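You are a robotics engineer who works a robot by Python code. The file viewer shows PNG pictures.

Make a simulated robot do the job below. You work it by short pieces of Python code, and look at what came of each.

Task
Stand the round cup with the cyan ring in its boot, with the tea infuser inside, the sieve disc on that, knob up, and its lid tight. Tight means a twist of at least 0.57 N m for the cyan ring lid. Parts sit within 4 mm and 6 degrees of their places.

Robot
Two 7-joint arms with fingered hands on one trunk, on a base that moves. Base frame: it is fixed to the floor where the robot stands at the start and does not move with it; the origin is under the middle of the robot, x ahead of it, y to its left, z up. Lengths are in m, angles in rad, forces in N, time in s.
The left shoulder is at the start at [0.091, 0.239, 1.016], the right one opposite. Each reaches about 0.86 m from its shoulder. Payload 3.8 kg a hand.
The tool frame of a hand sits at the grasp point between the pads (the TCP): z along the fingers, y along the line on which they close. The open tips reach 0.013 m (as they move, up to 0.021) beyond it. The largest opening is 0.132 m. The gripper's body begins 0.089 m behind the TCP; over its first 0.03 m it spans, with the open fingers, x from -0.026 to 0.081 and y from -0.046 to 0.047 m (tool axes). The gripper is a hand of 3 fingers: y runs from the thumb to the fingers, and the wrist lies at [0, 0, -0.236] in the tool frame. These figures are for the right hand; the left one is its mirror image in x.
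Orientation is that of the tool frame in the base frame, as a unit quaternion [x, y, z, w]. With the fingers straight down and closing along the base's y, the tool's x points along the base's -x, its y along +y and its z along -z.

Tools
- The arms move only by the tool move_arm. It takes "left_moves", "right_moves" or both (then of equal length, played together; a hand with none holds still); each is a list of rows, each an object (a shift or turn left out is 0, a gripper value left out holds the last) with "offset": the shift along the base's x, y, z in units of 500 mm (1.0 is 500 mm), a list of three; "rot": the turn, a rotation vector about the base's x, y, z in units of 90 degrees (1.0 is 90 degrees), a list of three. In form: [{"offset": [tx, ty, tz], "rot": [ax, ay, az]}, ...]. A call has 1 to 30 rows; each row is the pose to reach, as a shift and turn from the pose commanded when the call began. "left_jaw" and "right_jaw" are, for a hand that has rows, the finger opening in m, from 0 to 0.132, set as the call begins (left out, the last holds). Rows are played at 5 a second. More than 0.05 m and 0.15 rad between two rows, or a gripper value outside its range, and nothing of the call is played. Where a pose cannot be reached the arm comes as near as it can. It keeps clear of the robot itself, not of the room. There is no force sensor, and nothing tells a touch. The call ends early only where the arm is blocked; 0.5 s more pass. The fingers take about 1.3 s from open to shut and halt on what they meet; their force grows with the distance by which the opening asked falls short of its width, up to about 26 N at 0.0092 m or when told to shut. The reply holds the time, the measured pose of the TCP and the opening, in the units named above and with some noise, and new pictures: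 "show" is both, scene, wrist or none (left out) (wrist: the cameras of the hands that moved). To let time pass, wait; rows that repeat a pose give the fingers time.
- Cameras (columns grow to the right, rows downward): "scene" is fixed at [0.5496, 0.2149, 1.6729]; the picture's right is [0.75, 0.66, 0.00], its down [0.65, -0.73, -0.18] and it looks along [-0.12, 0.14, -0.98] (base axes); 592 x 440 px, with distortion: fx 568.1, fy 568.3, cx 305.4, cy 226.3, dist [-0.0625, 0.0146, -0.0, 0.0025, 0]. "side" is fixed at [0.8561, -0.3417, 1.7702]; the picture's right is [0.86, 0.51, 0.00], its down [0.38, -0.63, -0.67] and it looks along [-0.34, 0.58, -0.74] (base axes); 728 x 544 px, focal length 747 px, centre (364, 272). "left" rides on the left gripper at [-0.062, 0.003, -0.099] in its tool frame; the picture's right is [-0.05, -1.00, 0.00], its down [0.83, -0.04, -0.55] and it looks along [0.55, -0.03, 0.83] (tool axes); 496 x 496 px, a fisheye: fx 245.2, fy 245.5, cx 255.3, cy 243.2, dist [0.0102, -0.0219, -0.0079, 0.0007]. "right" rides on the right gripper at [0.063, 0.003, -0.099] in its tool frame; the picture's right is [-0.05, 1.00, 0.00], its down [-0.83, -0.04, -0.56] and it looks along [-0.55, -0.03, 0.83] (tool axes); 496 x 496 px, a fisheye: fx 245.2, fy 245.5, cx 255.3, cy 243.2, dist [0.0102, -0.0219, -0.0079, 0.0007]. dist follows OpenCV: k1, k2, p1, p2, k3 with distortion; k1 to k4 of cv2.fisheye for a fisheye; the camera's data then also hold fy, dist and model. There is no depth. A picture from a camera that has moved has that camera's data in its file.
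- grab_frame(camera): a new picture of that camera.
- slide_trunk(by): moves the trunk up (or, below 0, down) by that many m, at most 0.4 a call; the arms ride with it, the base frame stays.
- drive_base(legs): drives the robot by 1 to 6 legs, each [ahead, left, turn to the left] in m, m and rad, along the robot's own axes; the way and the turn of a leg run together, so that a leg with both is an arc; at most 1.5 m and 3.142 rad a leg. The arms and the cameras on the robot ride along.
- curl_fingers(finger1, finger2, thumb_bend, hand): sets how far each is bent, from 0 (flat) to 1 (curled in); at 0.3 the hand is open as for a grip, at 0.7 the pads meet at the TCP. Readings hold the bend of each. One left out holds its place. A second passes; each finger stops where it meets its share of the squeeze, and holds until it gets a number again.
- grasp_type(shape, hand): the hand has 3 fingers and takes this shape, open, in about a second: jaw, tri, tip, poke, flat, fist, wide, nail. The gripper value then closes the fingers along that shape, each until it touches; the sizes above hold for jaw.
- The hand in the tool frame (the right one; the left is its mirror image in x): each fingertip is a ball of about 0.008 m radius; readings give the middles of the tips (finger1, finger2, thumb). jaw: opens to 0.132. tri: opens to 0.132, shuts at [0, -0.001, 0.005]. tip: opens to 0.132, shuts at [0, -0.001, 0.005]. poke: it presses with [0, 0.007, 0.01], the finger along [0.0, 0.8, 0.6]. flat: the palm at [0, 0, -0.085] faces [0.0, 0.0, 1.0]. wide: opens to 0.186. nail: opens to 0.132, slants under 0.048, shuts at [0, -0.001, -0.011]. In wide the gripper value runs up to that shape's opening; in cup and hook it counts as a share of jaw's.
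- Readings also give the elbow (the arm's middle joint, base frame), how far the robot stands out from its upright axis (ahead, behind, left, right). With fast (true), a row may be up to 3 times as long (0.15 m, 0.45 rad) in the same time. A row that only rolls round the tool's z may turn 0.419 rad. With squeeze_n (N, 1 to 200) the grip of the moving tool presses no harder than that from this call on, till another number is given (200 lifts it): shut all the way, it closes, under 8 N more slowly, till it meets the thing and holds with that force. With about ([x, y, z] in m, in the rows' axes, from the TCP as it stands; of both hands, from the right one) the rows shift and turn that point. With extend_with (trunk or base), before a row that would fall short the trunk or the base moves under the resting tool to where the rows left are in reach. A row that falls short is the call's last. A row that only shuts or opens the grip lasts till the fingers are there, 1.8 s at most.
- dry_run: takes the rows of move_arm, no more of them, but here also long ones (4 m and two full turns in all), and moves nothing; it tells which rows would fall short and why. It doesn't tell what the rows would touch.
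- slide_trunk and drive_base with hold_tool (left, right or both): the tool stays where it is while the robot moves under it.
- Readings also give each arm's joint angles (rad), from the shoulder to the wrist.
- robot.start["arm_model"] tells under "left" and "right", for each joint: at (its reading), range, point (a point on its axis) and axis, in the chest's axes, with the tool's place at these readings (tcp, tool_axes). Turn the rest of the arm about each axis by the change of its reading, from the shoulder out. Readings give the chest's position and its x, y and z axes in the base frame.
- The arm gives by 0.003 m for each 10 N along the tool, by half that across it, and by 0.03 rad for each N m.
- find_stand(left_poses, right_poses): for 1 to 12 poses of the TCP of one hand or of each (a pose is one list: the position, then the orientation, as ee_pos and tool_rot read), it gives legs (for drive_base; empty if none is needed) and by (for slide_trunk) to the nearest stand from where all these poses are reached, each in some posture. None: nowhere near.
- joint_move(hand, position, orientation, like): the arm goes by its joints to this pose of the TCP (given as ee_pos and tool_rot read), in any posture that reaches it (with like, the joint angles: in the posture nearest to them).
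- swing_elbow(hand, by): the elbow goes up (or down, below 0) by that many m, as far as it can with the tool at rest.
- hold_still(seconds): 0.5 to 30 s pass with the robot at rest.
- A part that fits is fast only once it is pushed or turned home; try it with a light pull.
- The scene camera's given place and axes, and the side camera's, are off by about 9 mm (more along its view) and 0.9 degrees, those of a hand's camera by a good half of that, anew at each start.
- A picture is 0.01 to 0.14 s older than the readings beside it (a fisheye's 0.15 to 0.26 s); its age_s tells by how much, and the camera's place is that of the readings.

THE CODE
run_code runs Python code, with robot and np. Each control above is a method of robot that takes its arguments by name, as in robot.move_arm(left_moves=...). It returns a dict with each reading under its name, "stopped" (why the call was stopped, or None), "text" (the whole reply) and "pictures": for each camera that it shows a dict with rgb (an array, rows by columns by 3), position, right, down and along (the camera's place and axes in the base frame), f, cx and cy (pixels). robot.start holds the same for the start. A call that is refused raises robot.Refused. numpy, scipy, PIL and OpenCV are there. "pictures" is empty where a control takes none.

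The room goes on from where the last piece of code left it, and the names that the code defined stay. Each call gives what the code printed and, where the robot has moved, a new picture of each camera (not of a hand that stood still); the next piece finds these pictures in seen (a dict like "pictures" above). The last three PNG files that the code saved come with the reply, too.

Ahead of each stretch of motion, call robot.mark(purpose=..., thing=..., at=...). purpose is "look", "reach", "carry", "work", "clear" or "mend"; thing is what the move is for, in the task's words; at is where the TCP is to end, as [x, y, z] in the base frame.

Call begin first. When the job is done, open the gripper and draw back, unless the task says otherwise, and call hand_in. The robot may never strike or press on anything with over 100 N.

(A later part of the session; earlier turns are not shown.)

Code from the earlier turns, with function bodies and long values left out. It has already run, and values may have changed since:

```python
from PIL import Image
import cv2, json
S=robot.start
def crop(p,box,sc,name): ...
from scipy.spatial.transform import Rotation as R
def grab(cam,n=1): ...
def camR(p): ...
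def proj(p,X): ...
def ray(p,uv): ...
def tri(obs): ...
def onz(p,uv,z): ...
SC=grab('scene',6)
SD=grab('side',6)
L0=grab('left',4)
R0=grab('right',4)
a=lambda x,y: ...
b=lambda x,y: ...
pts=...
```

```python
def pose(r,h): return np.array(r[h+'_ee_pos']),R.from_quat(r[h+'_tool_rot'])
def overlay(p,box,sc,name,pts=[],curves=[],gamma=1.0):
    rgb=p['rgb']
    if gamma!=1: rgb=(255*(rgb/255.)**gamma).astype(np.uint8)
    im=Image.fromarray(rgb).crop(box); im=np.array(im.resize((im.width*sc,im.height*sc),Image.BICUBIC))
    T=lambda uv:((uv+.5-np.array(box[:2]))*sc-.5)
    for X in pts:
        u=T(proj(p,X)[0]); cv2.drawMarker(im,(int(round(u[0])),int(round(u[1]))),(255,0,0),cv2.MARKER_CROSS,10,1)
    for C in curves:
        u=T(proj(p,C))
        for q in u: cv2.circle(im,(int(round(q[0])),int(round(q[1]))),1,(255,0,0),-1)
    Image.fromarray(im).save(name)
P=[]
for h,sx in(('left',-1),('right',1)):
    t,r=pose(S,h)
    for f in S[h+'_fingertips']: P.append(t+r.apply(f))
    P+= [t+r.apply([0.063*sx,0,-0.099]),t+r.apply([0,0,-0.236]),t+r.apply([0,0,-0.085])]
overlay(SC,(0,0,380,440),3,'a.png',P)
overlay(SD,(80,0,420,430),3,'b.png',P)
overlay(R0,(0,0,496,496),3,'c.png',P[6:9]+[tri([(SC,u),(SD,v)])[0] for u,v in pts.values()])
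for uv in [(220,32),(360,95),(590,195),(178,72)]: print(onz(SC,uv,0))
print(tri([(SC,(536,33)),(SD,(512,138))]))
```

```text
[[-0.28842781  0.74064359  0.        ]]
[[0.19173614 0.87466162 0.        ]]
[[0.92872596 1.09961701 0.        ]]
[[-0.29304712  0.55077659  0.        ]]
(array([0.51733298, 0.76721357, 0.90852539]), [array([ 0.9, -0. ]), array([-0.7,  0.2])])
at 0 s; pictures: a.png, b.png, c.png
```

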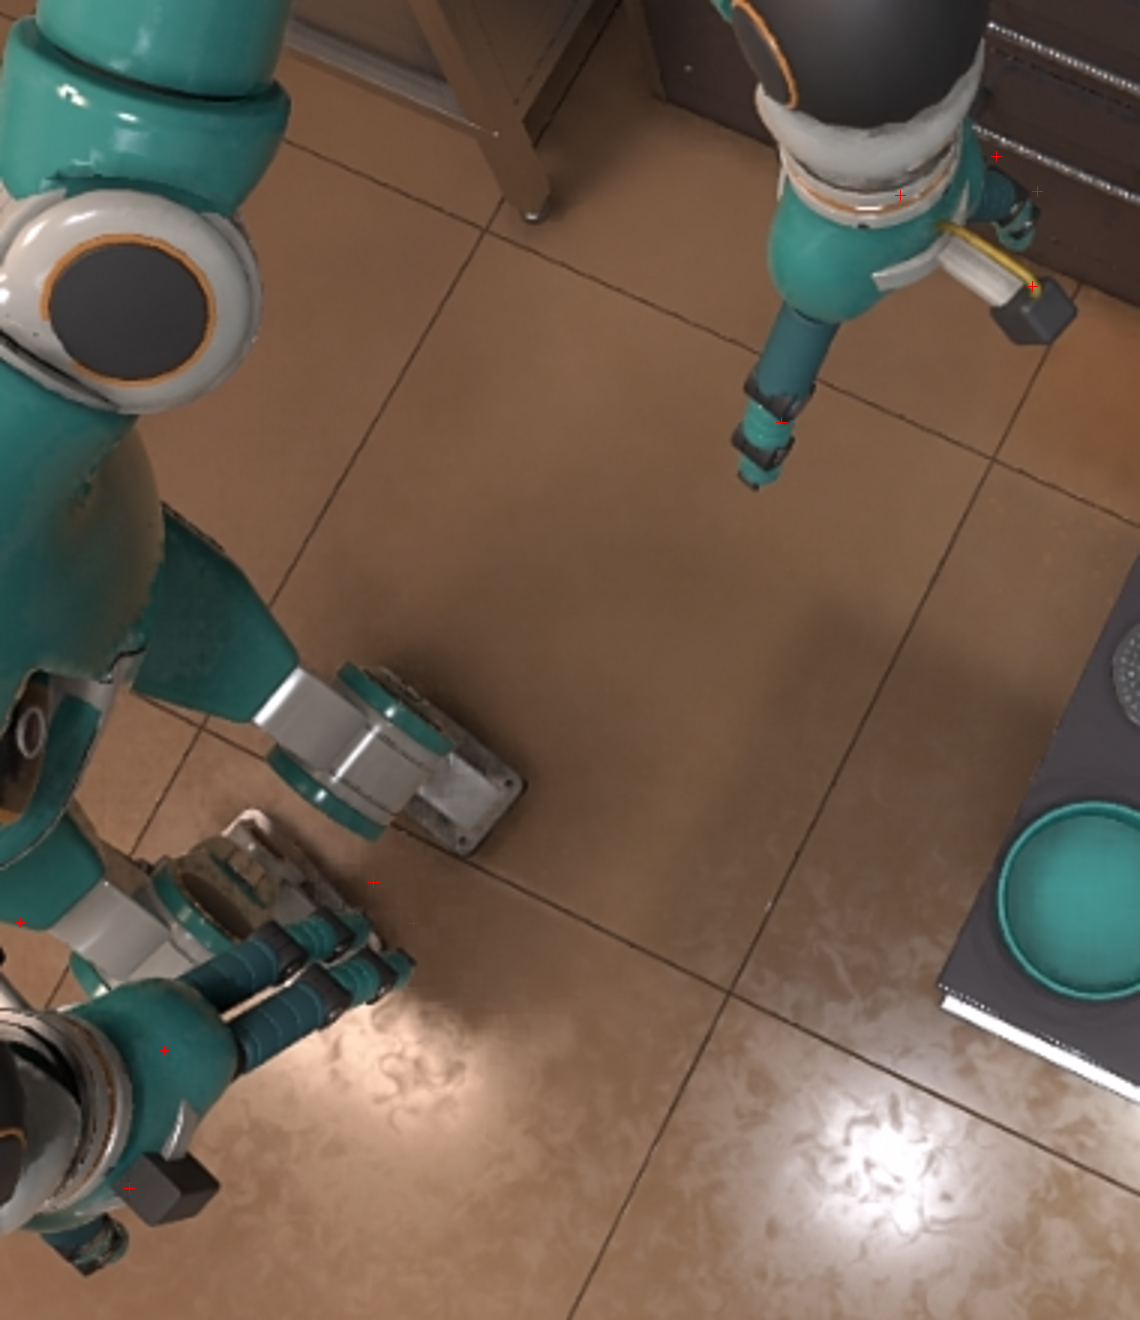

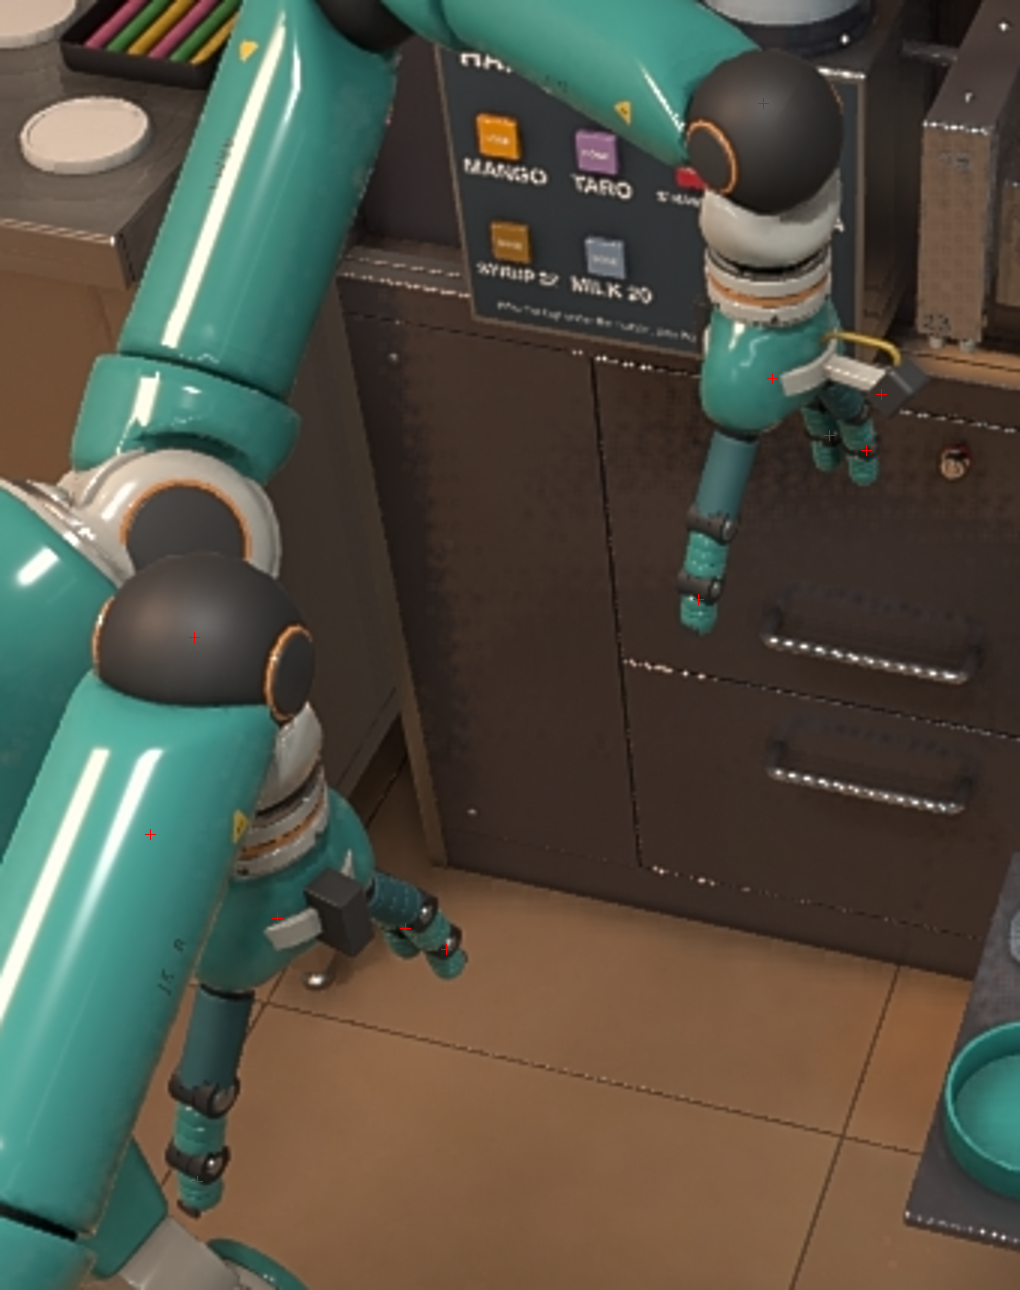

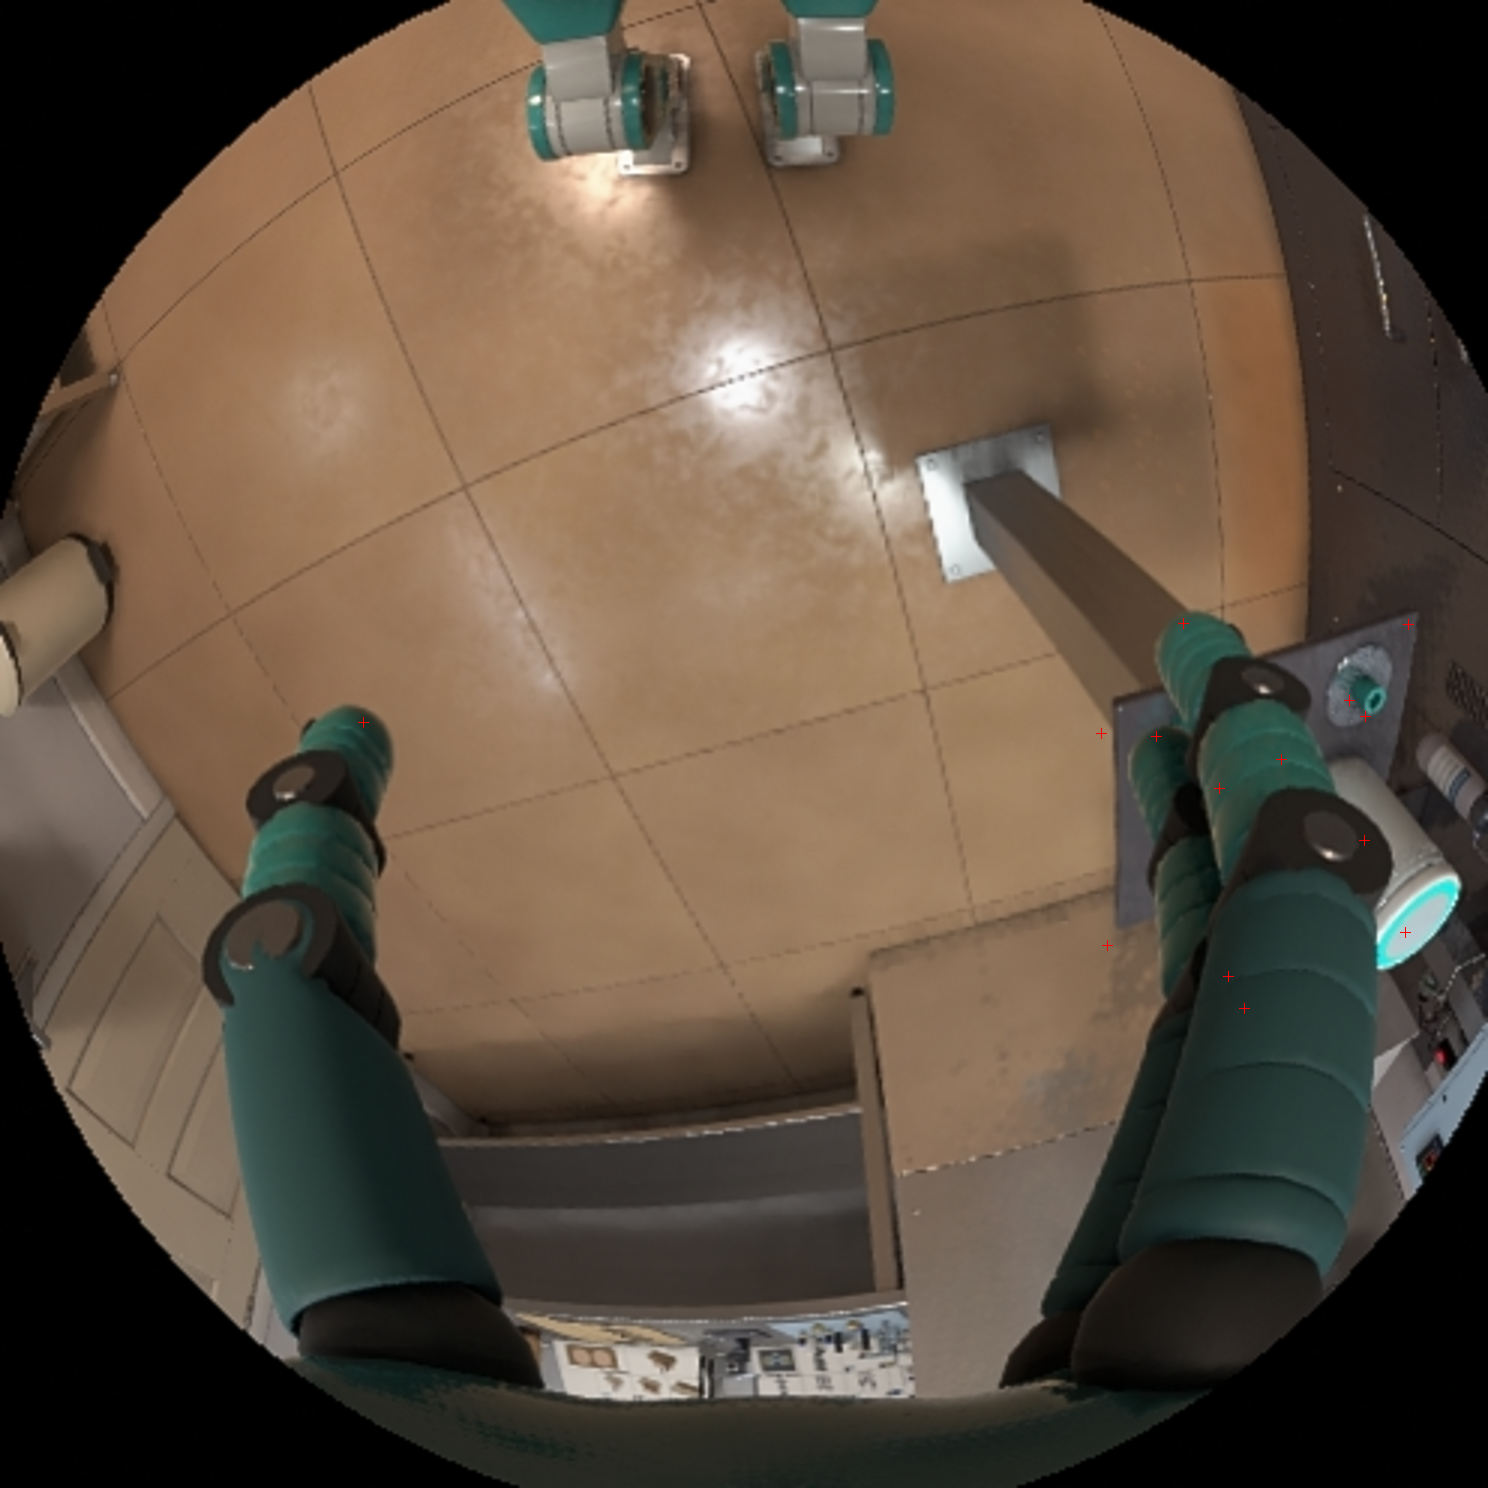

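```python
AM=S['arm_model']
def fk(h,q,full=False):
    m=AM[h];Rm=np.eye(3);t=np.zeros(3);P=[];A=[]
    for i in range(7):
        ax=np.array(m['axis'][i]);ax/=np.linalg.norm(ax);pt=np.array(m['point'][i])
        P.append(Rm@pt+t);A.append(Rm@ax)
        th=q[i]-m['at'][i];K=np.array([[0,-ax[2],ax[1]],[ax[2],0,-ax[0]],[-ax[1],ax[0],0]])
        Ri=np.eye(3)+np.sin(th)*K+(1-np.cos(th))*K@K
        t=Rm@(pt-Ri@pt)+t;Rm=Rm@Ri
    T=Rm@np.array(m['tcp'])+t;O=Rm@np.array(m['tool_axes']).T
    return (T,O,np.array(P),np.array(A)) if full else (T,O)
CH0=np.array(S['chest position']);CR0=np.array(S['chest axes']).T
def chest(bx,by,hd):
    Z=R.from_euler('z',hd).as_matrix();return np.array([bx,by,0])+Z@CH0,Z@CR0
def ik(h,ch,p,O,q0,it=60):
    c,Rc=ch;pt=Rc.T@(p-c);Ot=Rc.T@O;q=np.array(q0,float);rg=np.array(AM[h]['range']);mid=rg.mean(1);hw=(rg[:,1]-rg[:,0])/2
    for i in range(it):
        T,Oc,P,A=fk(h,q,True);e=np.r_[pt-T,0.3*R.from_matrix(Ot@Oc.T).as_rotvec()]
        J=np.r_[np.cross(A,T-P).T,0.3*A.T];Ji=J.T@np.linalg.inv(J@J.T+1e-4*np.eye(6))
        g=-((q-mid)/hw)**5*0.15;g[6]=0
        dq=Ji@e+(np.eye(7)-Ji@J)@g*(i<it-8);dq*=min(1,0.3/np.abs(dq).max())
        q=np.clip(q+dq,rg[:,0],rg[:,1])
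    return q,np.linalg.norm(e),c+Rc@P[3],np.minimum(q-rg[:,0],rg[:,1]-q)[:6].min()
def side_R(az,pitch=0):   # left hand, camera up
    z=np.array([np.cos(az)*np.cos(pitch),np.sin(az)*np.cos(pitch),-np.sin(pitch)]);y=np.array([-np.sin(az),np.cos(az),0]);return np.c_[np.cross(y,z),y,z]
def down_R(yaw): return R.from_euler('z',yaw).as_matrix()@np.diag([-1.,1,-1])
D=np.radians
def ev(bx,by,hd,az1,az2):
    ch=chest(bx,by,D(hd));print('stand',bx,by,hd)
    q=AM['left']['at']
    for n,p,az in(('pre',(0.642-.1*np.cos(D(az1)),0.458-.1*np.sin(D(az1)),0.83),az1),('cup',(0.642,0.458,0.82),az1),('boot',(0.585,0.313,0.82),az2)):
        q,e,el,mg=ik('left',ch,np.array(p),side_R(D(az)),q);print('  L',n,q.round(2),round(e,4),el.round(2),round(mg,2))
    q=AM['right']['at']
    for n,p in(('lid',(0.585,0.313,0.885)),('rest',(0.642,0.458,0.76)),('rod',(0.703,0.336,0.865)),('rodup',(0.703,0.336,1.02)),('over',(0.585,0.313,1.02)),('disc',(0.539,0.439,0.765))):
        q,e,el,mg=ik('right',ch,np.array(p),down_R(D(hd)),q);print('  R',n,q.round(2),round(e,4),el.round(2),round(mg,2))
ev(0.25,0.1,35,-5,-10)
ev(0.3,0.05,45,0,-5)
ev(0.22,0.17,20,-10,-20)
ev(0.33,0.03,50,0,0)
```

```text
stand 0.25 0.1 35
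  L pre [ 0.58  1.4  -0.75  2.45 -1.12 -0.58 -2.67] 0.0 [0.06 0.63 0.92] 0.06
  L cup [ 0.9   1.12 -0.87  2.24 -0.78 -0.53 -3.  ] 0.0 [0.15 0.63 0.86] 0.28
  L boot [ 1.33  0.99 -1.63  2.49 -0.93 -1.13 -3.  ] 0.0045 [0.26 0.63 0.88] 0.03
  R lid [ 2.29  0.86 -1.34  2.03  1.85 -1.54  0.1 ] 0.0 [0.76 0.07 1.12] 0.47
  R rest [ 2.1   0.47 -1.44  1.32  1.61 -1.45 -0.26] 0.0 [0.71 0.17 1.03] 0.56
  R rod [ 2.22  0.94 -1.41  1.73  1.79 -1.54 -0.29] 0.0 [0.77 0.04 1.1 ] 0.47
  R rodup [ 2.49  0.92 -1.36  1.51  2.01 -1.78 -0.39] 0.0 [0.74 0.05 1.18] 0.23
  R over [ 2.51  0.88 -1.22  1.82  2.1  -1.75  0.01] 0.0 [0.73 0.06 1.19] 0.26
  R disc [ 2.15  0.4  -1.46  1.57  1.62 -1.43  0.05] 0.0 [0.7  0.19 1.04] 0.58
stand 0.3 0.05 45
  L pre [ 0.64  1.37 -0.75  2.39 -1.17 -0.46 -2.58] 0.0 [0.03 0.55 0.92] 0.12
  L cup [ 0.97  1.11 -0.91  2.18 -0.81 -0.44 -2.95] 0.0 [0.13 0.56 0.86] 0.33
  L boot [ 1.22  1.06 -1.51  2.49 -0.96 -0.93 -3.  ] 0.0029 [0.18 0.57 0.87] 0.02
  R lid [ 2.29  0.86 -1.33  2.05  1.86 -1.54  0.13] 0.0 [0.8  0.11 1.12] 0.46
  R rest [ 2.09  0.53 -1.44  1.38  1.61 -1.44 -0.28] 0.0 [0.76 0.19 1.03] 0.56
  R rod [ 2.21  1.   -1.4   1.84  1.79 -1.53 -0.25] 0.0 [0.83 0.06 1.11] 0.47
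  R rodup [ 2.49  1.   -1.34  1.61  2.03 -1.78 -0.35] 0.0 [0.8  0.06 1.18] 0.23
  R over [ 2.51  0.87 -1.21  1.84  2.11 -1.75  0.04] 0.0 [0.78 0.1  1.19] 0.26
  R disc [ 2.15  0.42 -1.46  1.54  1.62 -1.43  0.01] 0.0 [0.73 0.21 1.04] 0.58
stand 0.22 0.17 20
  L pre [ 0.57  1.55 -1.    2.51 -1.24 -0.95 -2.65] 0.0423 [0.17 0.74 0.97] 0.0
  L cup [ 0.75  1.24 -0.87  2.39 -0.88 -0.76 -2.94] 0.0 [0.22 0.72 0.88] 0.12
  L boot [ 1.3   1.02 -1.68  2.51 -0.98 -1.25 -3.  ] 0.0103 [0.35 0.69 0.88] 0.0
  R lid [ 2.31  0.78 -1.34  1.98  1.85 -1.54  0.13] 0.0 [0.7  0.04 1.12] 0.47
  R rest [ 2.13  0.32 -1.44  1.25  1.61 -1.46 -0.18] 0.0 [0.66 0.16 1.03] 0.55
  R rod [ 2.25  0.77 -1.41  1.6   1.79 -1.55 -0.25] 0.0 [0.7  0.04 1.1 ] 0.46
  R rodup [ 2.51  0.76 -1.36  1.36  1.99 -1.78 -0.36] 0.0 [0.67 0.05 1.18] 0.23
  R over [ 2.52  0.79 -1.22  1.77  2.09 -1.75  0.04] 0.0 [0.67 0.03 1.19] 0.26
  R disc [ 2.18  0.3  -1.46  1.58  1.62 -1.42  0.16] 0.0 [0.66 0.17 1.04] 0.58
stand 0.33 0.03 50
  L pre [ 0.84  1.46 -0.95  2.34 -1.4  -0.48 -2.29] 0.0 [0.04 0.52 0.95] 0.17
  L cup [ 1.07  1.15 -1.    2.15 -0.98 -0.39 -2.72] 0.0 [0.12 0.54 0.88] 0.37
  L boot [ 1.22  1.06 -1.54  2.51 -0.98 -0.95 -3.  ] 0.0035 [0.16 0.54 0.87] 0.0
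  R lid [ 2.3   0.85 -1.33  2.07  1.86 -1.53  0.15] 0.0 [0.83 0.13 1.12] 0.45
  R rest [ 2.08  0.56 -1.45  1.42  1.61 -1.44 -0.27] 0.0 [0.79 0.2  1.03] 0.57
  R rod [ 2.21  1.04 -1.39  1.9   1.8  -1.53 -0.22] 0.0 [0.86 0.08 1.11] 0.48
  R rodup [ 2.49  1.03 -1.33  1.68  2.04 -1.78 -0.32] 0.0 [0.83 0.08 1.18] 0.23
  R over [ 2.51  0.87 -1.2   1.85  2.11 -1.74  0.06] 0.0 [0.8  0.12 1.19] 0.26
  R disc [ 2.14  0.43 -1.46  1.54  1.62 -1.43  0.  ] 0.0 [0.75 0.23 1.04] 0.58
at 0 s; pictures: none, as the robot has not moved
```

```python
def ev(bx,by,hd,az1,az2):
    ch=chest(bx,by,D(hd));print('stand',bx,by,hd)
    q=[0.9,1.12,-0.87,2.24,2.3,0.53,0.14]
    for n,p,az in(('pre',(0.642-.1*np.cos(D(az1)),0.458-.1*np.sin(D(az1)),0.83),az1),('cup',(0.642,0.458,0.82),az1),('boot',(0.585,0.313,0.82),az2),('out',(0.585-.09*np.cos(D(az2)),0.313-.09*np.sin(D(az2)),0.84),az2)):
        q,e,el,mg=ik('left',ch,np.array(p),side_R(D(az)),q);print('  L',n,q.round(2),round(e,4),el.round(2),round(mg,2))
    q=AM['right']['at']
    for n,p in(('lid',(0.585,0.313,0.885)),('rest',(0.642,0.458,0.76)),('rodup',(0.703,0.336,1.02)),('disc',(0.539,0.439,0.765))):
        q,e,el,mg=ik('right',ch,np.array(p),down_R(D(hd)),q);print('  R',n,q.round(2),round(e,4),el.round(2),round(mg,2))
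ev(0.2,0.05,35,5,0)
ev(0.24,0.0,42,5,0)
ev(0.18,0.08,28,0,-5)
ev(0.28,-0.02,50,10,5)
for n,p,az in(('cup',(0.642,0.458,0.82),0),):
    r=robot.find_stand(left_poses=[list(p)+list(R.from_matrix(side_R(0)).as_quat()) for p in [(0.642,0.458,0.82),(0.585,0.313,0.82),(0.5,0.313,0.84)]],
      right_poses=[list(p)+list(R.from_matrix(down_R(D(30))).as_quat()) for p in [(0.642,0.458,0.76),(0.703,0.336,1.02),(0.539,0.439,0.765)]])
    print(r['text'])
```

```text
stand 0.2 0.05 35
  L pre [ 0.91  1.32 -1.    2.38  2.27  0.82  0.3 ] 0.0 [0.07 0.6  0.91] 0.13
  L cup [ 1.27  1.14 -1.22  2.1   2.38  0.81  0.34] 0.0 [0.17 0.6  0.91] 0.41
  L boot [ 1.14  0.92 -1.29  2.37  2.36  1.06 -0.02] 0.0 [0.19 0.56 0.84] 0.14
  L out [ 0.83  1.07 -1.19  2.51  2.22  1.03 -0.12] 0.0659 [0.09 0.56 0.83] 0.0
  R lid [ 2.28  0.8  -1.37  1.75  1.83 -1.56 -0.11] 0.0 [0.7  0.04 1.12] 0.44
  R rest [ 2.1   0.29 -1.38  0.84  1.59 -1.5  -0.57] 0.0 [0.62 0.16 1.02] 0.51
  R rodup [ 2.49  0.76 -1.42  1.12  1.94 -1.81 -0.62] 0.0 [0.67 0.05 1.18] 0.2
  R disc [ 2.14  0.32 -1.44  1.23  1.63 -1.46 -0.2 ] 0.0 [0.63 0.16 1.03] 0.55
stand 0.24 0.0 42
  L pre [ 0.92  1.37 -0.95  2.28  2.14  0.61  0.5 ] 0.0 [0.04 0.53 0.93] 0.23
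  L cup [ 1.32  1.16 -1.24  2.02  2.26  0.64  0.5 ] 0.0 [0.15 0.55 0.92] 0.49
  L boot [ 1.25  1.06 -1.39  2.36  2.3   0.93  0.18] 0.0 [0.16 0.53 0.88] 0.15
  L out [ 0.98  1.3  -1.29  2.51  2.14  0.9   0.18] 0.0544 [0.06 0.53 0.91] 0.0
  R lid [ 2.29  0.78 -1.37  1.74  1.83 -1.56 -0.11] 0.0 [0.74 0.05 1.12] 0.44
  R rest [ 2.09  0.29 -1.38  0.81  1.59 -1.5  -0.61] 0.0 [0.65 0.16 1.02] 0.51
  R rodup [ 2.49  0.79 -1.41  1.18  1.95 -1.81 -0.6 ] 0.0 [0.71 0.05 1.18] 0.2
  R disc [ 2.14  0.3  -1.43  1.15  1.63 -1.47 -0.26] 0.0 [0.65 0.16 1.03] 0.54
stand 0.18 0.08 28
  L pre [ 0.73  1.38 -0.86  2.41  2.2   0.79  0.35] 0.0 [0.08 0.64 0.92] 0.1
  L cup [ 1.16  1.22 -1.13  2.15  2.34  0.8   0.35] 0.0 [0.18 0.64 0.91] 0.36
  L boot [ 1.08  0.96 -1.24  2.4   2.34  1.05 -0.02] 0.0 [0.21 0.6  0.84] 0.12
  L out [ 0.74  1.11 -1.12  2.51  2.2   1.01 -0.11] 0.0767 [0.11 0.6  0.84] 0.0
  R lid [ 2.29  0.74 -1.37  1.7   1.82 -1.57 -0.1 ] 0.0 [0.67 0.03 1.12] 0.44
  R rest [ 2.12  0.17 -1.36  0.71  1.57 -1.51 -0.58] 0.0 [0.59 0.16 1.02] 0.5
  R rodup [ 2.5   0.64 -1.41  0.99  1.92 -1.82 -0.63] 0.0 [0.63 0.06 1.17] 0.19
  R disc [ 2.16  0.25 -1.44  1.2   1.63 -1.46 -0.17] 0.0 [0.6  0.15 1.03] 0.55
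stand 0.28 -0.02 50
  L pre [ 1.06  1.31 -1.09  2.28  2.19  0.64  0.45] 0.0 [0.04 0.49 0.92] 0.23
  L cup [ 1.41  1.09 -1.33  2.    2.29  0.67  0.48] 0.0 [0.14 0.51 0.92] 0.51
  L boot [ 1.29  1.02 -1.44  2.37  2.3   0.93  0.16] 0.0 [0.14 0.5  0.88] 0.15
  L out [ 1.03  1.26 -1.35  2.51  2.14  0.89  0.16] 0.0566 [0.04 0.48 0.9 ] 0.0
  R lid [ 2.28  0.85 -1.37  1.84  1.83 -1.56 -0.08] 0.0 [0.78 0.08 1.12] 0.45
  R rest [ 2.07  0.46 -1.41  1.04  1.61 -1.48 -0.54] 0.0 [0.71 0.17 1.02] 0.53
  R rodup [ 2.49  0.93 -1.4   1.37  1.98 -1.8  -0.54] 0.0 [0.77 0.06 1.18] 0.21
  R disc [ 2.13  0.39 -1.44  1.26  1.63 -1.46 -0.25] 0.0 [0.69 0.18 1.03] 0.55
legs: [[0.15, 0.075, 0.0], [0.0, 0.0, 1.047]]
by: 0.0
at 0 s; pictures: scene, side
```

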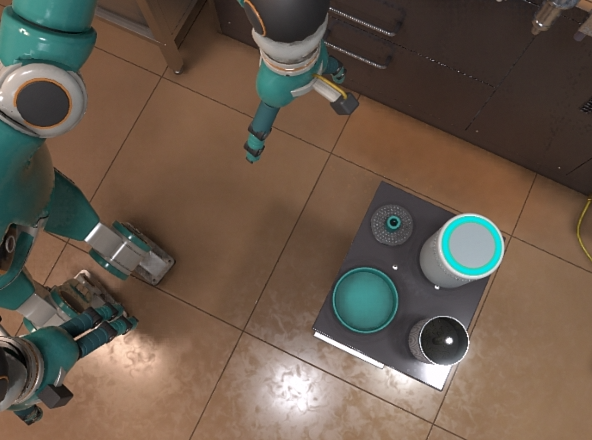

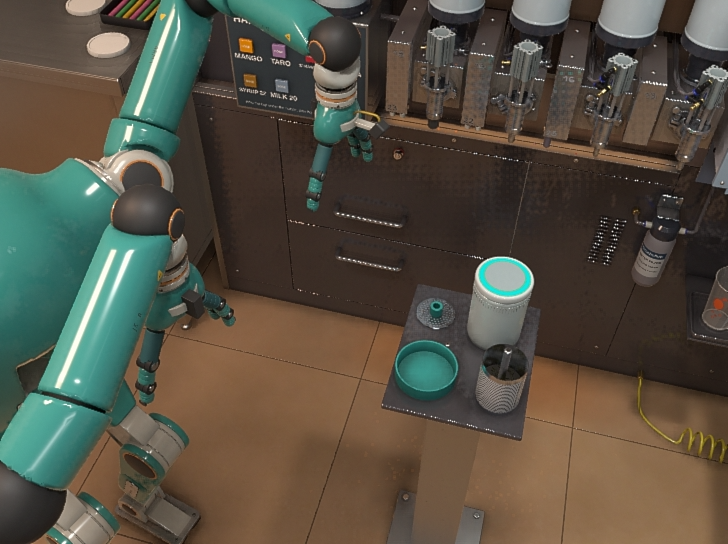

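```python
ev(0.24,0.03,58,0,0)
ev(0.22,0.04,55,0,-5)
ev(0.22,0.03,55,-5,-10)
def circ(c,r,n=90,a0=0,a1=2*np.pi):
    a=np.linspace(a0,a1,n,endpoint=False);return np.c_[c[0]+r*np.cos(a),c[1]+r*np.sin(a),np.full(n,c[2])]
for k,z,P4 in(('boot outer',0.7804,[a(163,650),a(492,650),a(327,485),a(327,816)]),('boot inner',0.7804,[a(176,650),a(479,650),a(327,498),a(327,803)]),
  ('lid',0.886,[a(692,385),a(1021,378),a(858,213),a(858,548)]),('cyan',0.8897,[a(708,378),a(1010,378),a(860,224),a(860,529)]),
  ('inf',0.8467,[a(594,853),a(849,853),a(721,729),a(721,979)]),('disc',0.753,[a(354,275),a(567,275),a(460,171),a(460,379)]),('knob',0.775,[a(434,262),a(504,262),a(468,227),a(468,297)]),('hole',0.775,[a(449,262),a(488,262),a(468,242),a(468,282)])):
    X=onz(SC,P4,z);print(k,np.linalg.norm(X[0]-X[1]).round(4),np.linalg.norm(X[2]-X[3]).round(4))
c=np.array([0.6422,0.4577,0.])
overlay(SD,(440,245,550,425),8,'b.png',[],[circ(c+[0,0,z],r,60) for z,r in((0.8897,.040),(0.886,.044),(0.874,.044),(0.865,.046),(0.76,.046))]+[circ([0.7035,0.3364,z],.0355,60) for z in(0.8467,0.753)])
```

```text
stand 0.24 0.03 58
  L pre [ 1.39  1.08 -1.3   2.08  2.1   0.43  0.6 ] 0.0 [0.03 0.54 0.91] 0.43
  L cup [ 1.59  0.81 -1.43  1.79  2.14  0.46  0.65] 0.0 [0.13 0.54 0.91] 0.72
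  L boot [ 1.53  0.73 -1.57  2.19  2.39  0.89  0.19] 0.0 [0.14 0.52 0.88] 0.32
  L out [ 1.42  0.97 -1.6   2.48  2.3   0.91  0.14] 0.0 [0.06 0.53 0.89] 0.04
  R lid [ 2.19  1.25 -1.31  2.14  1.86 -1.57 -0.18] 0.0 [0.79 0.09 1.11] 0.37
  R rest [ 1.99  0.91 -1.43  1.5   1.62 -1.43 -0.54] 0.0 [0.75 0.18 1.04] 0.58
  R rodup [ 2.45  1.33 -1.38  1.66  1.99 -1.84 -0.66] 0.0 [0.78 0.06 1.17] 0.17
  R disc [ 2.06  0.81 -1.47  1.7   1.62 -1.41 -0.23] 0.0 [0.73 0.21 1.05] 0.6
stand 0.22 0.04 55
  L pre [ 1.41  1.09 -1.34  2.1   2.16  0.51  0.54] 0.0 [0.04 0.56 0.92] 0.41
  L cup [ 1.6   0.82 -1.45  1.8   2.21  0.52  0.6 ] 0.0 [0.14 0.55 0.92] 0.66
  L boot [ 1.57  0.75 -1.59  2.16  2.36  0.82  0.27] 0.0 [0.15 0.54 0.89] 0.35
  L out [ 1.47  1.01 -1.61  2.44  2.27  0.84  0.23] 0.0 [0.07 0.56 0.91] 0.07
  R lid [ 2.19  1.24 -1.32  2.11  1.85 -1.57 -0.21] 0.0 [0.77 0.08 1.11] 0.41
  R rest [ 2.    0.87 -1.42  1.44  1.62 -1.44 -0.56] 0.0 [0.73 0.17 1.03] 0.57
  R rodup [ 2.45  1.29 -1.4   1.59  1.98 -1.83 -0.68] 0.0 [0.75 0.05 1.17] 0.17
  R disc [ 2.07  0.79 -1.47  1.67  1.62 -1.41 -0.24] 0.0 [0.71 0.2  1.05] 0.59
stand 0.22 0.03 55
  L pre [ 1.24  1.07 -1.07  2.    1.89  0.21  0.77] 0.0 [0.02 0.53 0.89] 0.51
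  L cup [ 1.5   0.82 -1.28  1.72  1.95  0.3   0.79] 0.0 [0.12 0.54 0.89] 0.79
  L boot [ 1.59  0.81 -1.59  2.12  2.26  0.67  0.41] 0.0 [0.14 0.54 0.91] 0.39
  L out [ 1.49  1.1  -1.57  2.38  2.16  0.65  0.42] 0.0 [0.05 0.55 0.93] 0.13
  R lid [ 2.2   1.21 -1.33  2.07  1.85 -1.57 -0.22] 0.0 [0.77 0.07 1.11] 0.44
  R rest [ 2.    0.84 -1.42  1.39  1.62 -1.44 -0.58] 0.0 [0.72 0.17 1.03] 0.57
  R rodup [ 2.45  1.26 -1.41  1.56  1.97 -1.83 -0.69] 0.0 [0.75 0.05 1.17] 0.18
  R disc [ 2.07  0.76 -1.46  1.63  1.62 -1.42 -0.26] 0.0 [0.71 0.19 1.05] 0.59
boot outer 0.1029 0.103
boot inner 0.0947 0.0949
lid 0.0933 0.0953
cyan 0.0851 0.0864
inf 0.0734 0.0706
disc 0.0704 0.0698
knob 0.0226 0.023
hole 0.0126 0.0131
at 0 s; pictures: b.png
```

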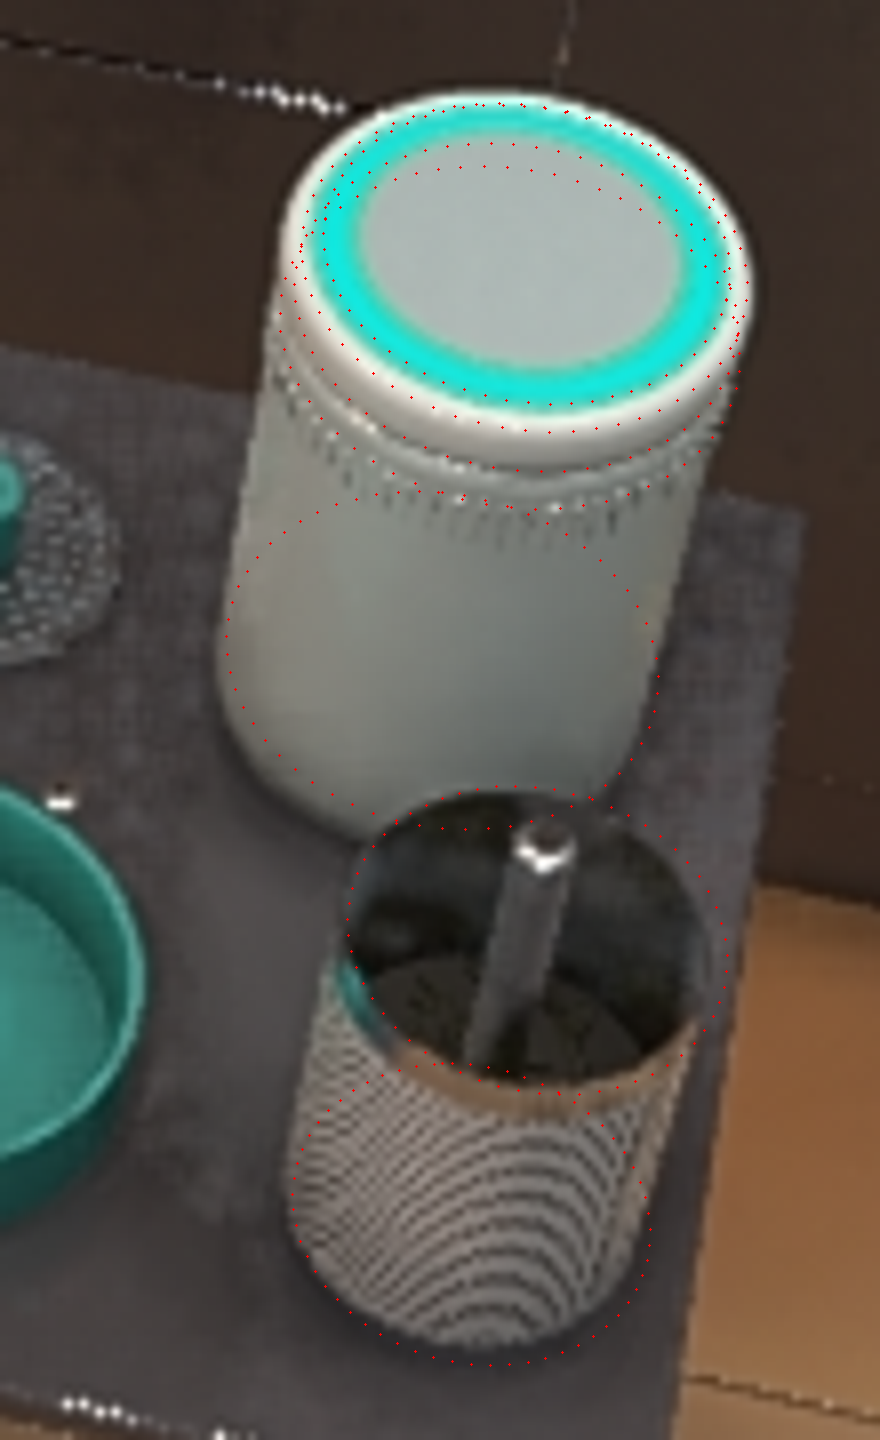

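```python
X,e=tri([(SD,(246,46)),(L0,(80/3,980/3))]);print('panel approx',X,e)
for z in(0.8,0.85,0.9):
    X=onz(SD,[(238,106),(312,117)],z);print(z,X.round(2),(X@[-.276,.961,0]).round(2))
LOG=[]
def rd(r):
    global last;last=r
    print('t',r['t'],'stopped',r['stopped'])
    for h in('left','right'):
        print(' ',h,np.array(r[h+'_ee_pos']),np.array(r[h+'_tool_rot']),'gap',r[h+'_finger_gap'],'q',np.round(r[h+'_joint angles'],2))
    return r
robot.mark(purpose='reach',thing='round cup with the cyan ring',at=[0.642,0.458,0.82])
r=rd(robot.drive_base(legs=[[0.221,-0.071,0.955]]));print(r['text'])
```

```text
panel approx [0.13862297 0.63855392 1.03227891] [array([54.3,  9.2]), array([51.2, 59.6])]
0.8 [[-0.09  0.71  0.8 ]
 [ 0.07  0.75  0.8 ]] [0.7  0.71]
0.85 [[-0.04  0.65  0.85]
 [ 0.11  0.7   0.85]] [0.64 0.64]
0.9 [[0.01 0.6  0.9 ]
 [0.15 0.64 0.9 ]] [0.57 0.57]
t 2.9 stopped None
  left [0.0766 0.5688 1.0056] [-0.458  0.889  0.     0.   ] gap 0.1321 q [ 1.19  2.41 -0.48  1.96 -0.84  1.57 -1.3 ]
  right [0.4101 0.3534 1.0058] [-0.457  0.889  0.     0.   ] gap 0.132 q [ 2.29  0.61 -0.89  1.8   1.92 -1.96  0.25]
t: 2.9
left_ee_pos: [0.0766, 0.5688, 1.0056]
left_tool_rot: [-0.458, 0.889, 0.0, 0.0]
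left_finger_gap: 0.1321
left_shape: jaw
left_bend: [0.3, 0.3, 0.3]
left_fingertips: [[-0.0117, 0.0734, 0.0052], [0.0122, 0.0741, 0.0054], [-0.0002, -0.0755, 0.0044]]
left_joint angles: [1.19, 2.409, -0.48, 1.965, -0.838, 1.569, -1.297]
left_elbow: [-0.1413, 0.3662, 1.22]
right_ee_pos: [0.4101, 0.3534, 1.0058]
right_tool_rot: [-0.457, 0.889, 0.0, 0.0]
right_finger_gap: 0.132
right_shape: jaw
right_bend: [0.3, 0.3, 0.3]
right_fingertips: [[0.0121, 0.074, 0.005], [-0.0113, 0.0736, 0.0045], [0.0, -0.0747, 0.0039]]
right_joint angles: [2.286, 0.606, -0.894, 1.801, 1.918, -1.963, 0.25]
right_elbow: [0.6514, 0.2283, 1.118]
trunk travel left (down, up): [-0.325, 0.157]
robot x, y, heading: [0.2201, 0.0371, 0.951]
stands out: [0.476, 0.284, 0.561, 0.311]
chest position: [0.2499, 0.077, 1.0253]
chest axes: [[0.4985, 0.6985, -0.5134], [-0.814, 0.5809, 0.0], [0.2982, 0.4179, 0.8582]]
at 3 s; pictures: scene, right, left, side
```

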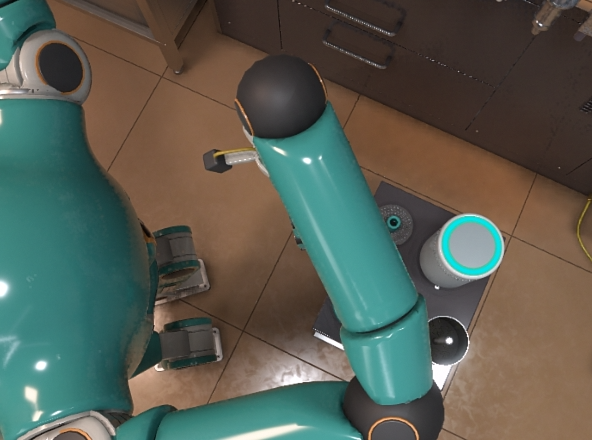

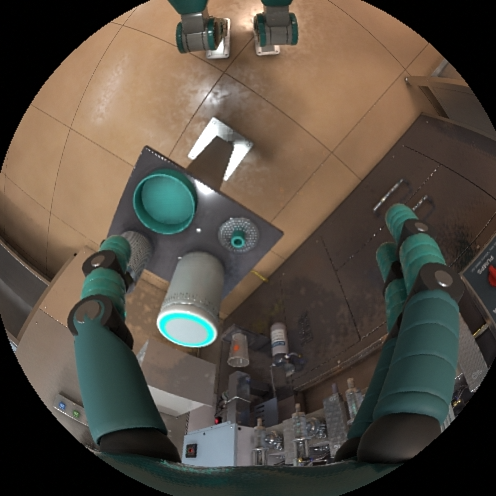

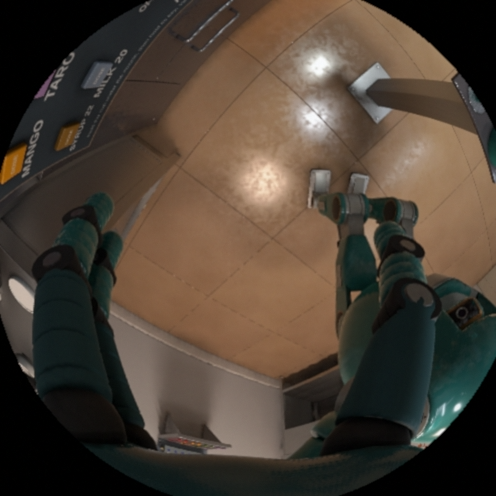

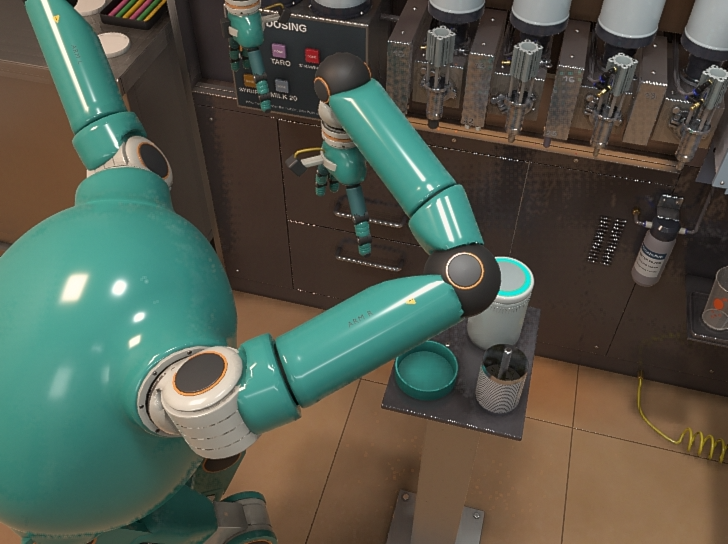

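```python
def snap(cam,n=3):
    rs=[robot.grab_frame(camera=cam) for i in range(n)]
    ps=[r['pictures'][cam] for r in rs]
    p=dict(ps[-1]); p['rgb']=np.mean([q['rgb'].astype(float) for q in ps],0).round().astype(np.uint8); p['cam']=cam
    for k in('position','right','down','along'): p[k]=np.mean([q[k] for q in ps],0)
    p['r']=rs[-1]
    return p
R1=snap('right',4);L1=snap('left',4)
print(R1['r']['text'])
for n,u,v in(('mango',(246,46),(12,163)),('taro',(278,51),(45,85)),('milk',(281,86),(97,75)),('syrup',(250,81),(68,137))):
    X,e=tri([(SD,u),(L1,v)]);print(n,X.round(3),'v',(X@[-.276,.961,0]).round(3),e)
crop(R1,(90,110,300,360),5,'a.png')
crop(R1,(0,0,496,496),3,'b.png')
```

```text
taken
mango [-0.068  0.728  0.956] v 0.718 [array([-2.3, -5.9]), array([ 9.9, -6.9])]
taro [-0.028  0.783  0.915] v 0.76 [array([-1.5, -0.3]), array([ 1.2, -2.9])]
milk [-0.015  0.77   0.84 ] v 0.745 [array([ 0.3, -0. ]), array([-0.1,  0.4])]
syrup [-0.082  0.738  0.853] v 0.732 [array([-3., -2.]), array([ 3.6, -5. ])]
at 3 s; pictures: a.png, b.png
```

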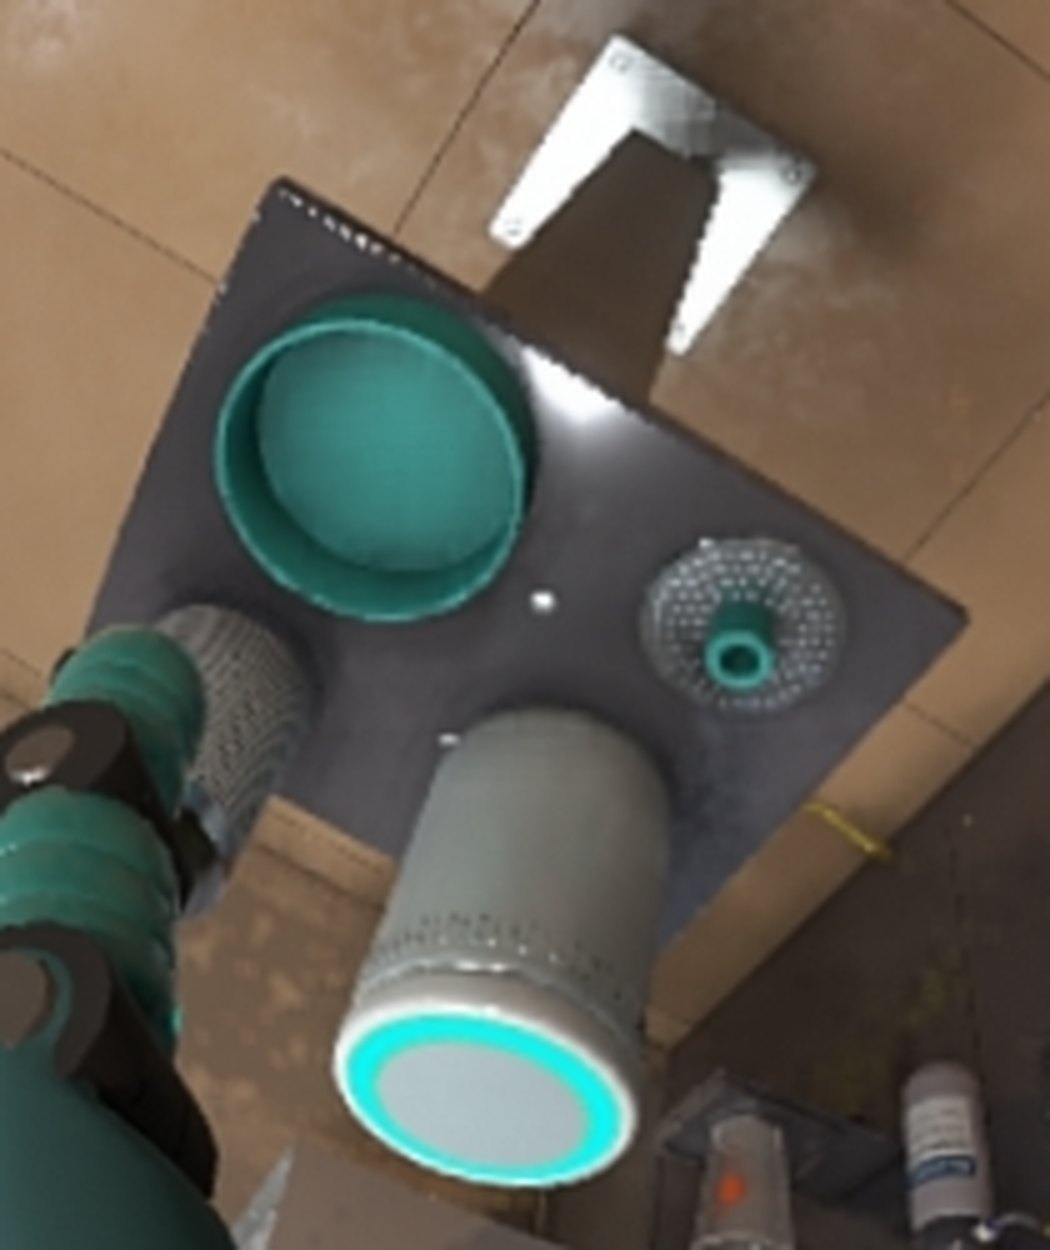

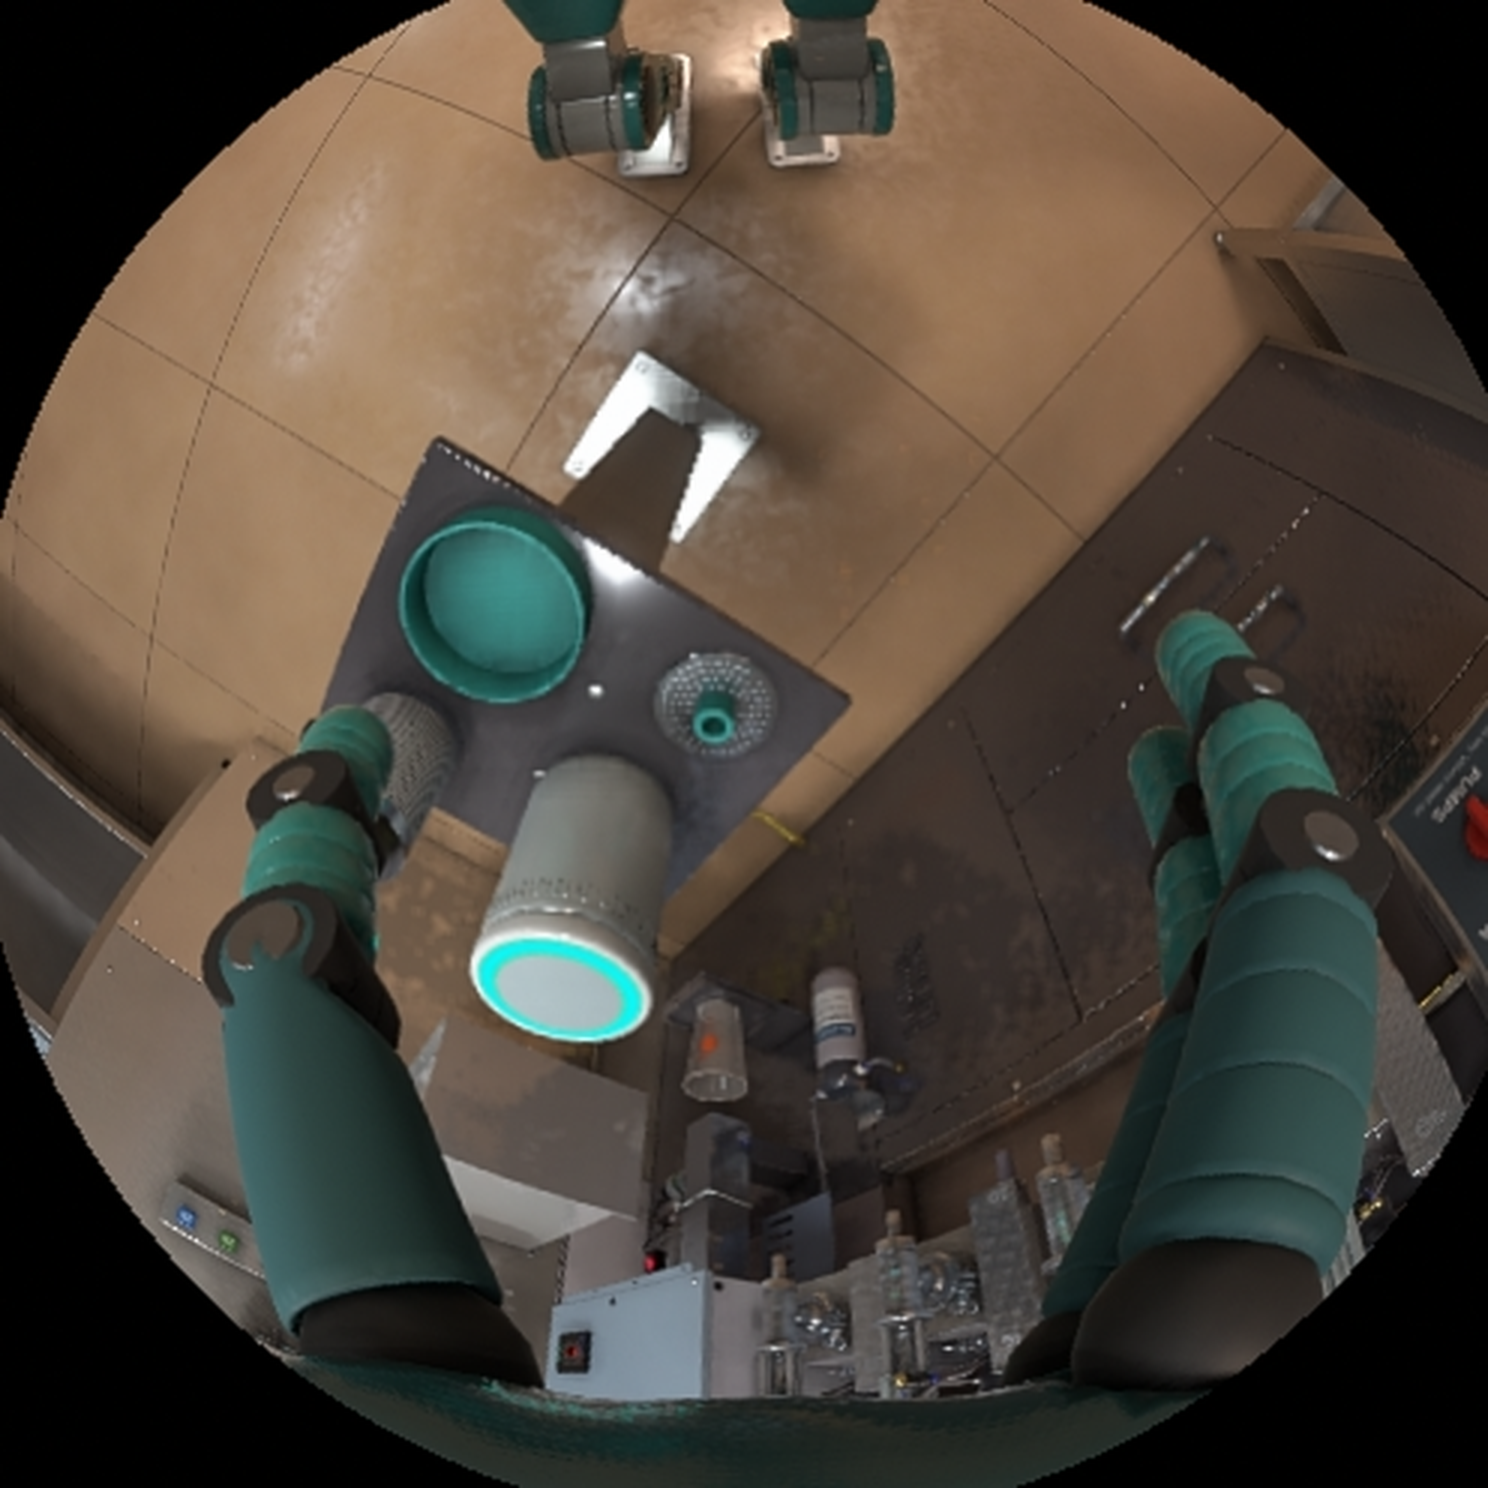

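```python
from scipy.ndimage import map_coordinates, gaussian_filter
SC['cam']='scene';SD['cam']='side';L0['cam']='left';R0['cam']='right'
for p,uvs in((SC,[(331,153),(243,330.5),(163,77),(512,236),(432,424)]),(R1,[(224.5,72),(331.5,153),(405,70),(70,129),(123,25)]),(R0,[(277.5,116.5),(397,94),(155,162.5),(308.5,230),(204.5,258),(112,58)]),(L0,[(190,137),(322.5,108.5),(429.5,105),(224,246)])):
    X=onz(p,uvs,0);print(p['cam'],np.c_[X@[.961,.276,0],X@[-.276,.961,0]].round(3).tolist())
```

```text
scene [[0.424, 0.576], [0.422, -0.021], [-0.165, 0.575], [1.025, 0.577], [1.023, -0.024]]
right [[0.416, 0.014], [0.43, 0.616], [-0.168, 0.626], [1.021, -0.604], [0.407, -0.588]]
right [[0.412, 0.013], [0.424, 0.613], [0.404, -0.596], [1.015, 0.001], [1.003, -0.602], [-0.2, -0.586]]
left [[0.425, 0.622], [0.422, 0.019], [0.419, -0.584], [-0.181, 0.637]]
at 3 s; pictures: none, as the robot has not moved
```

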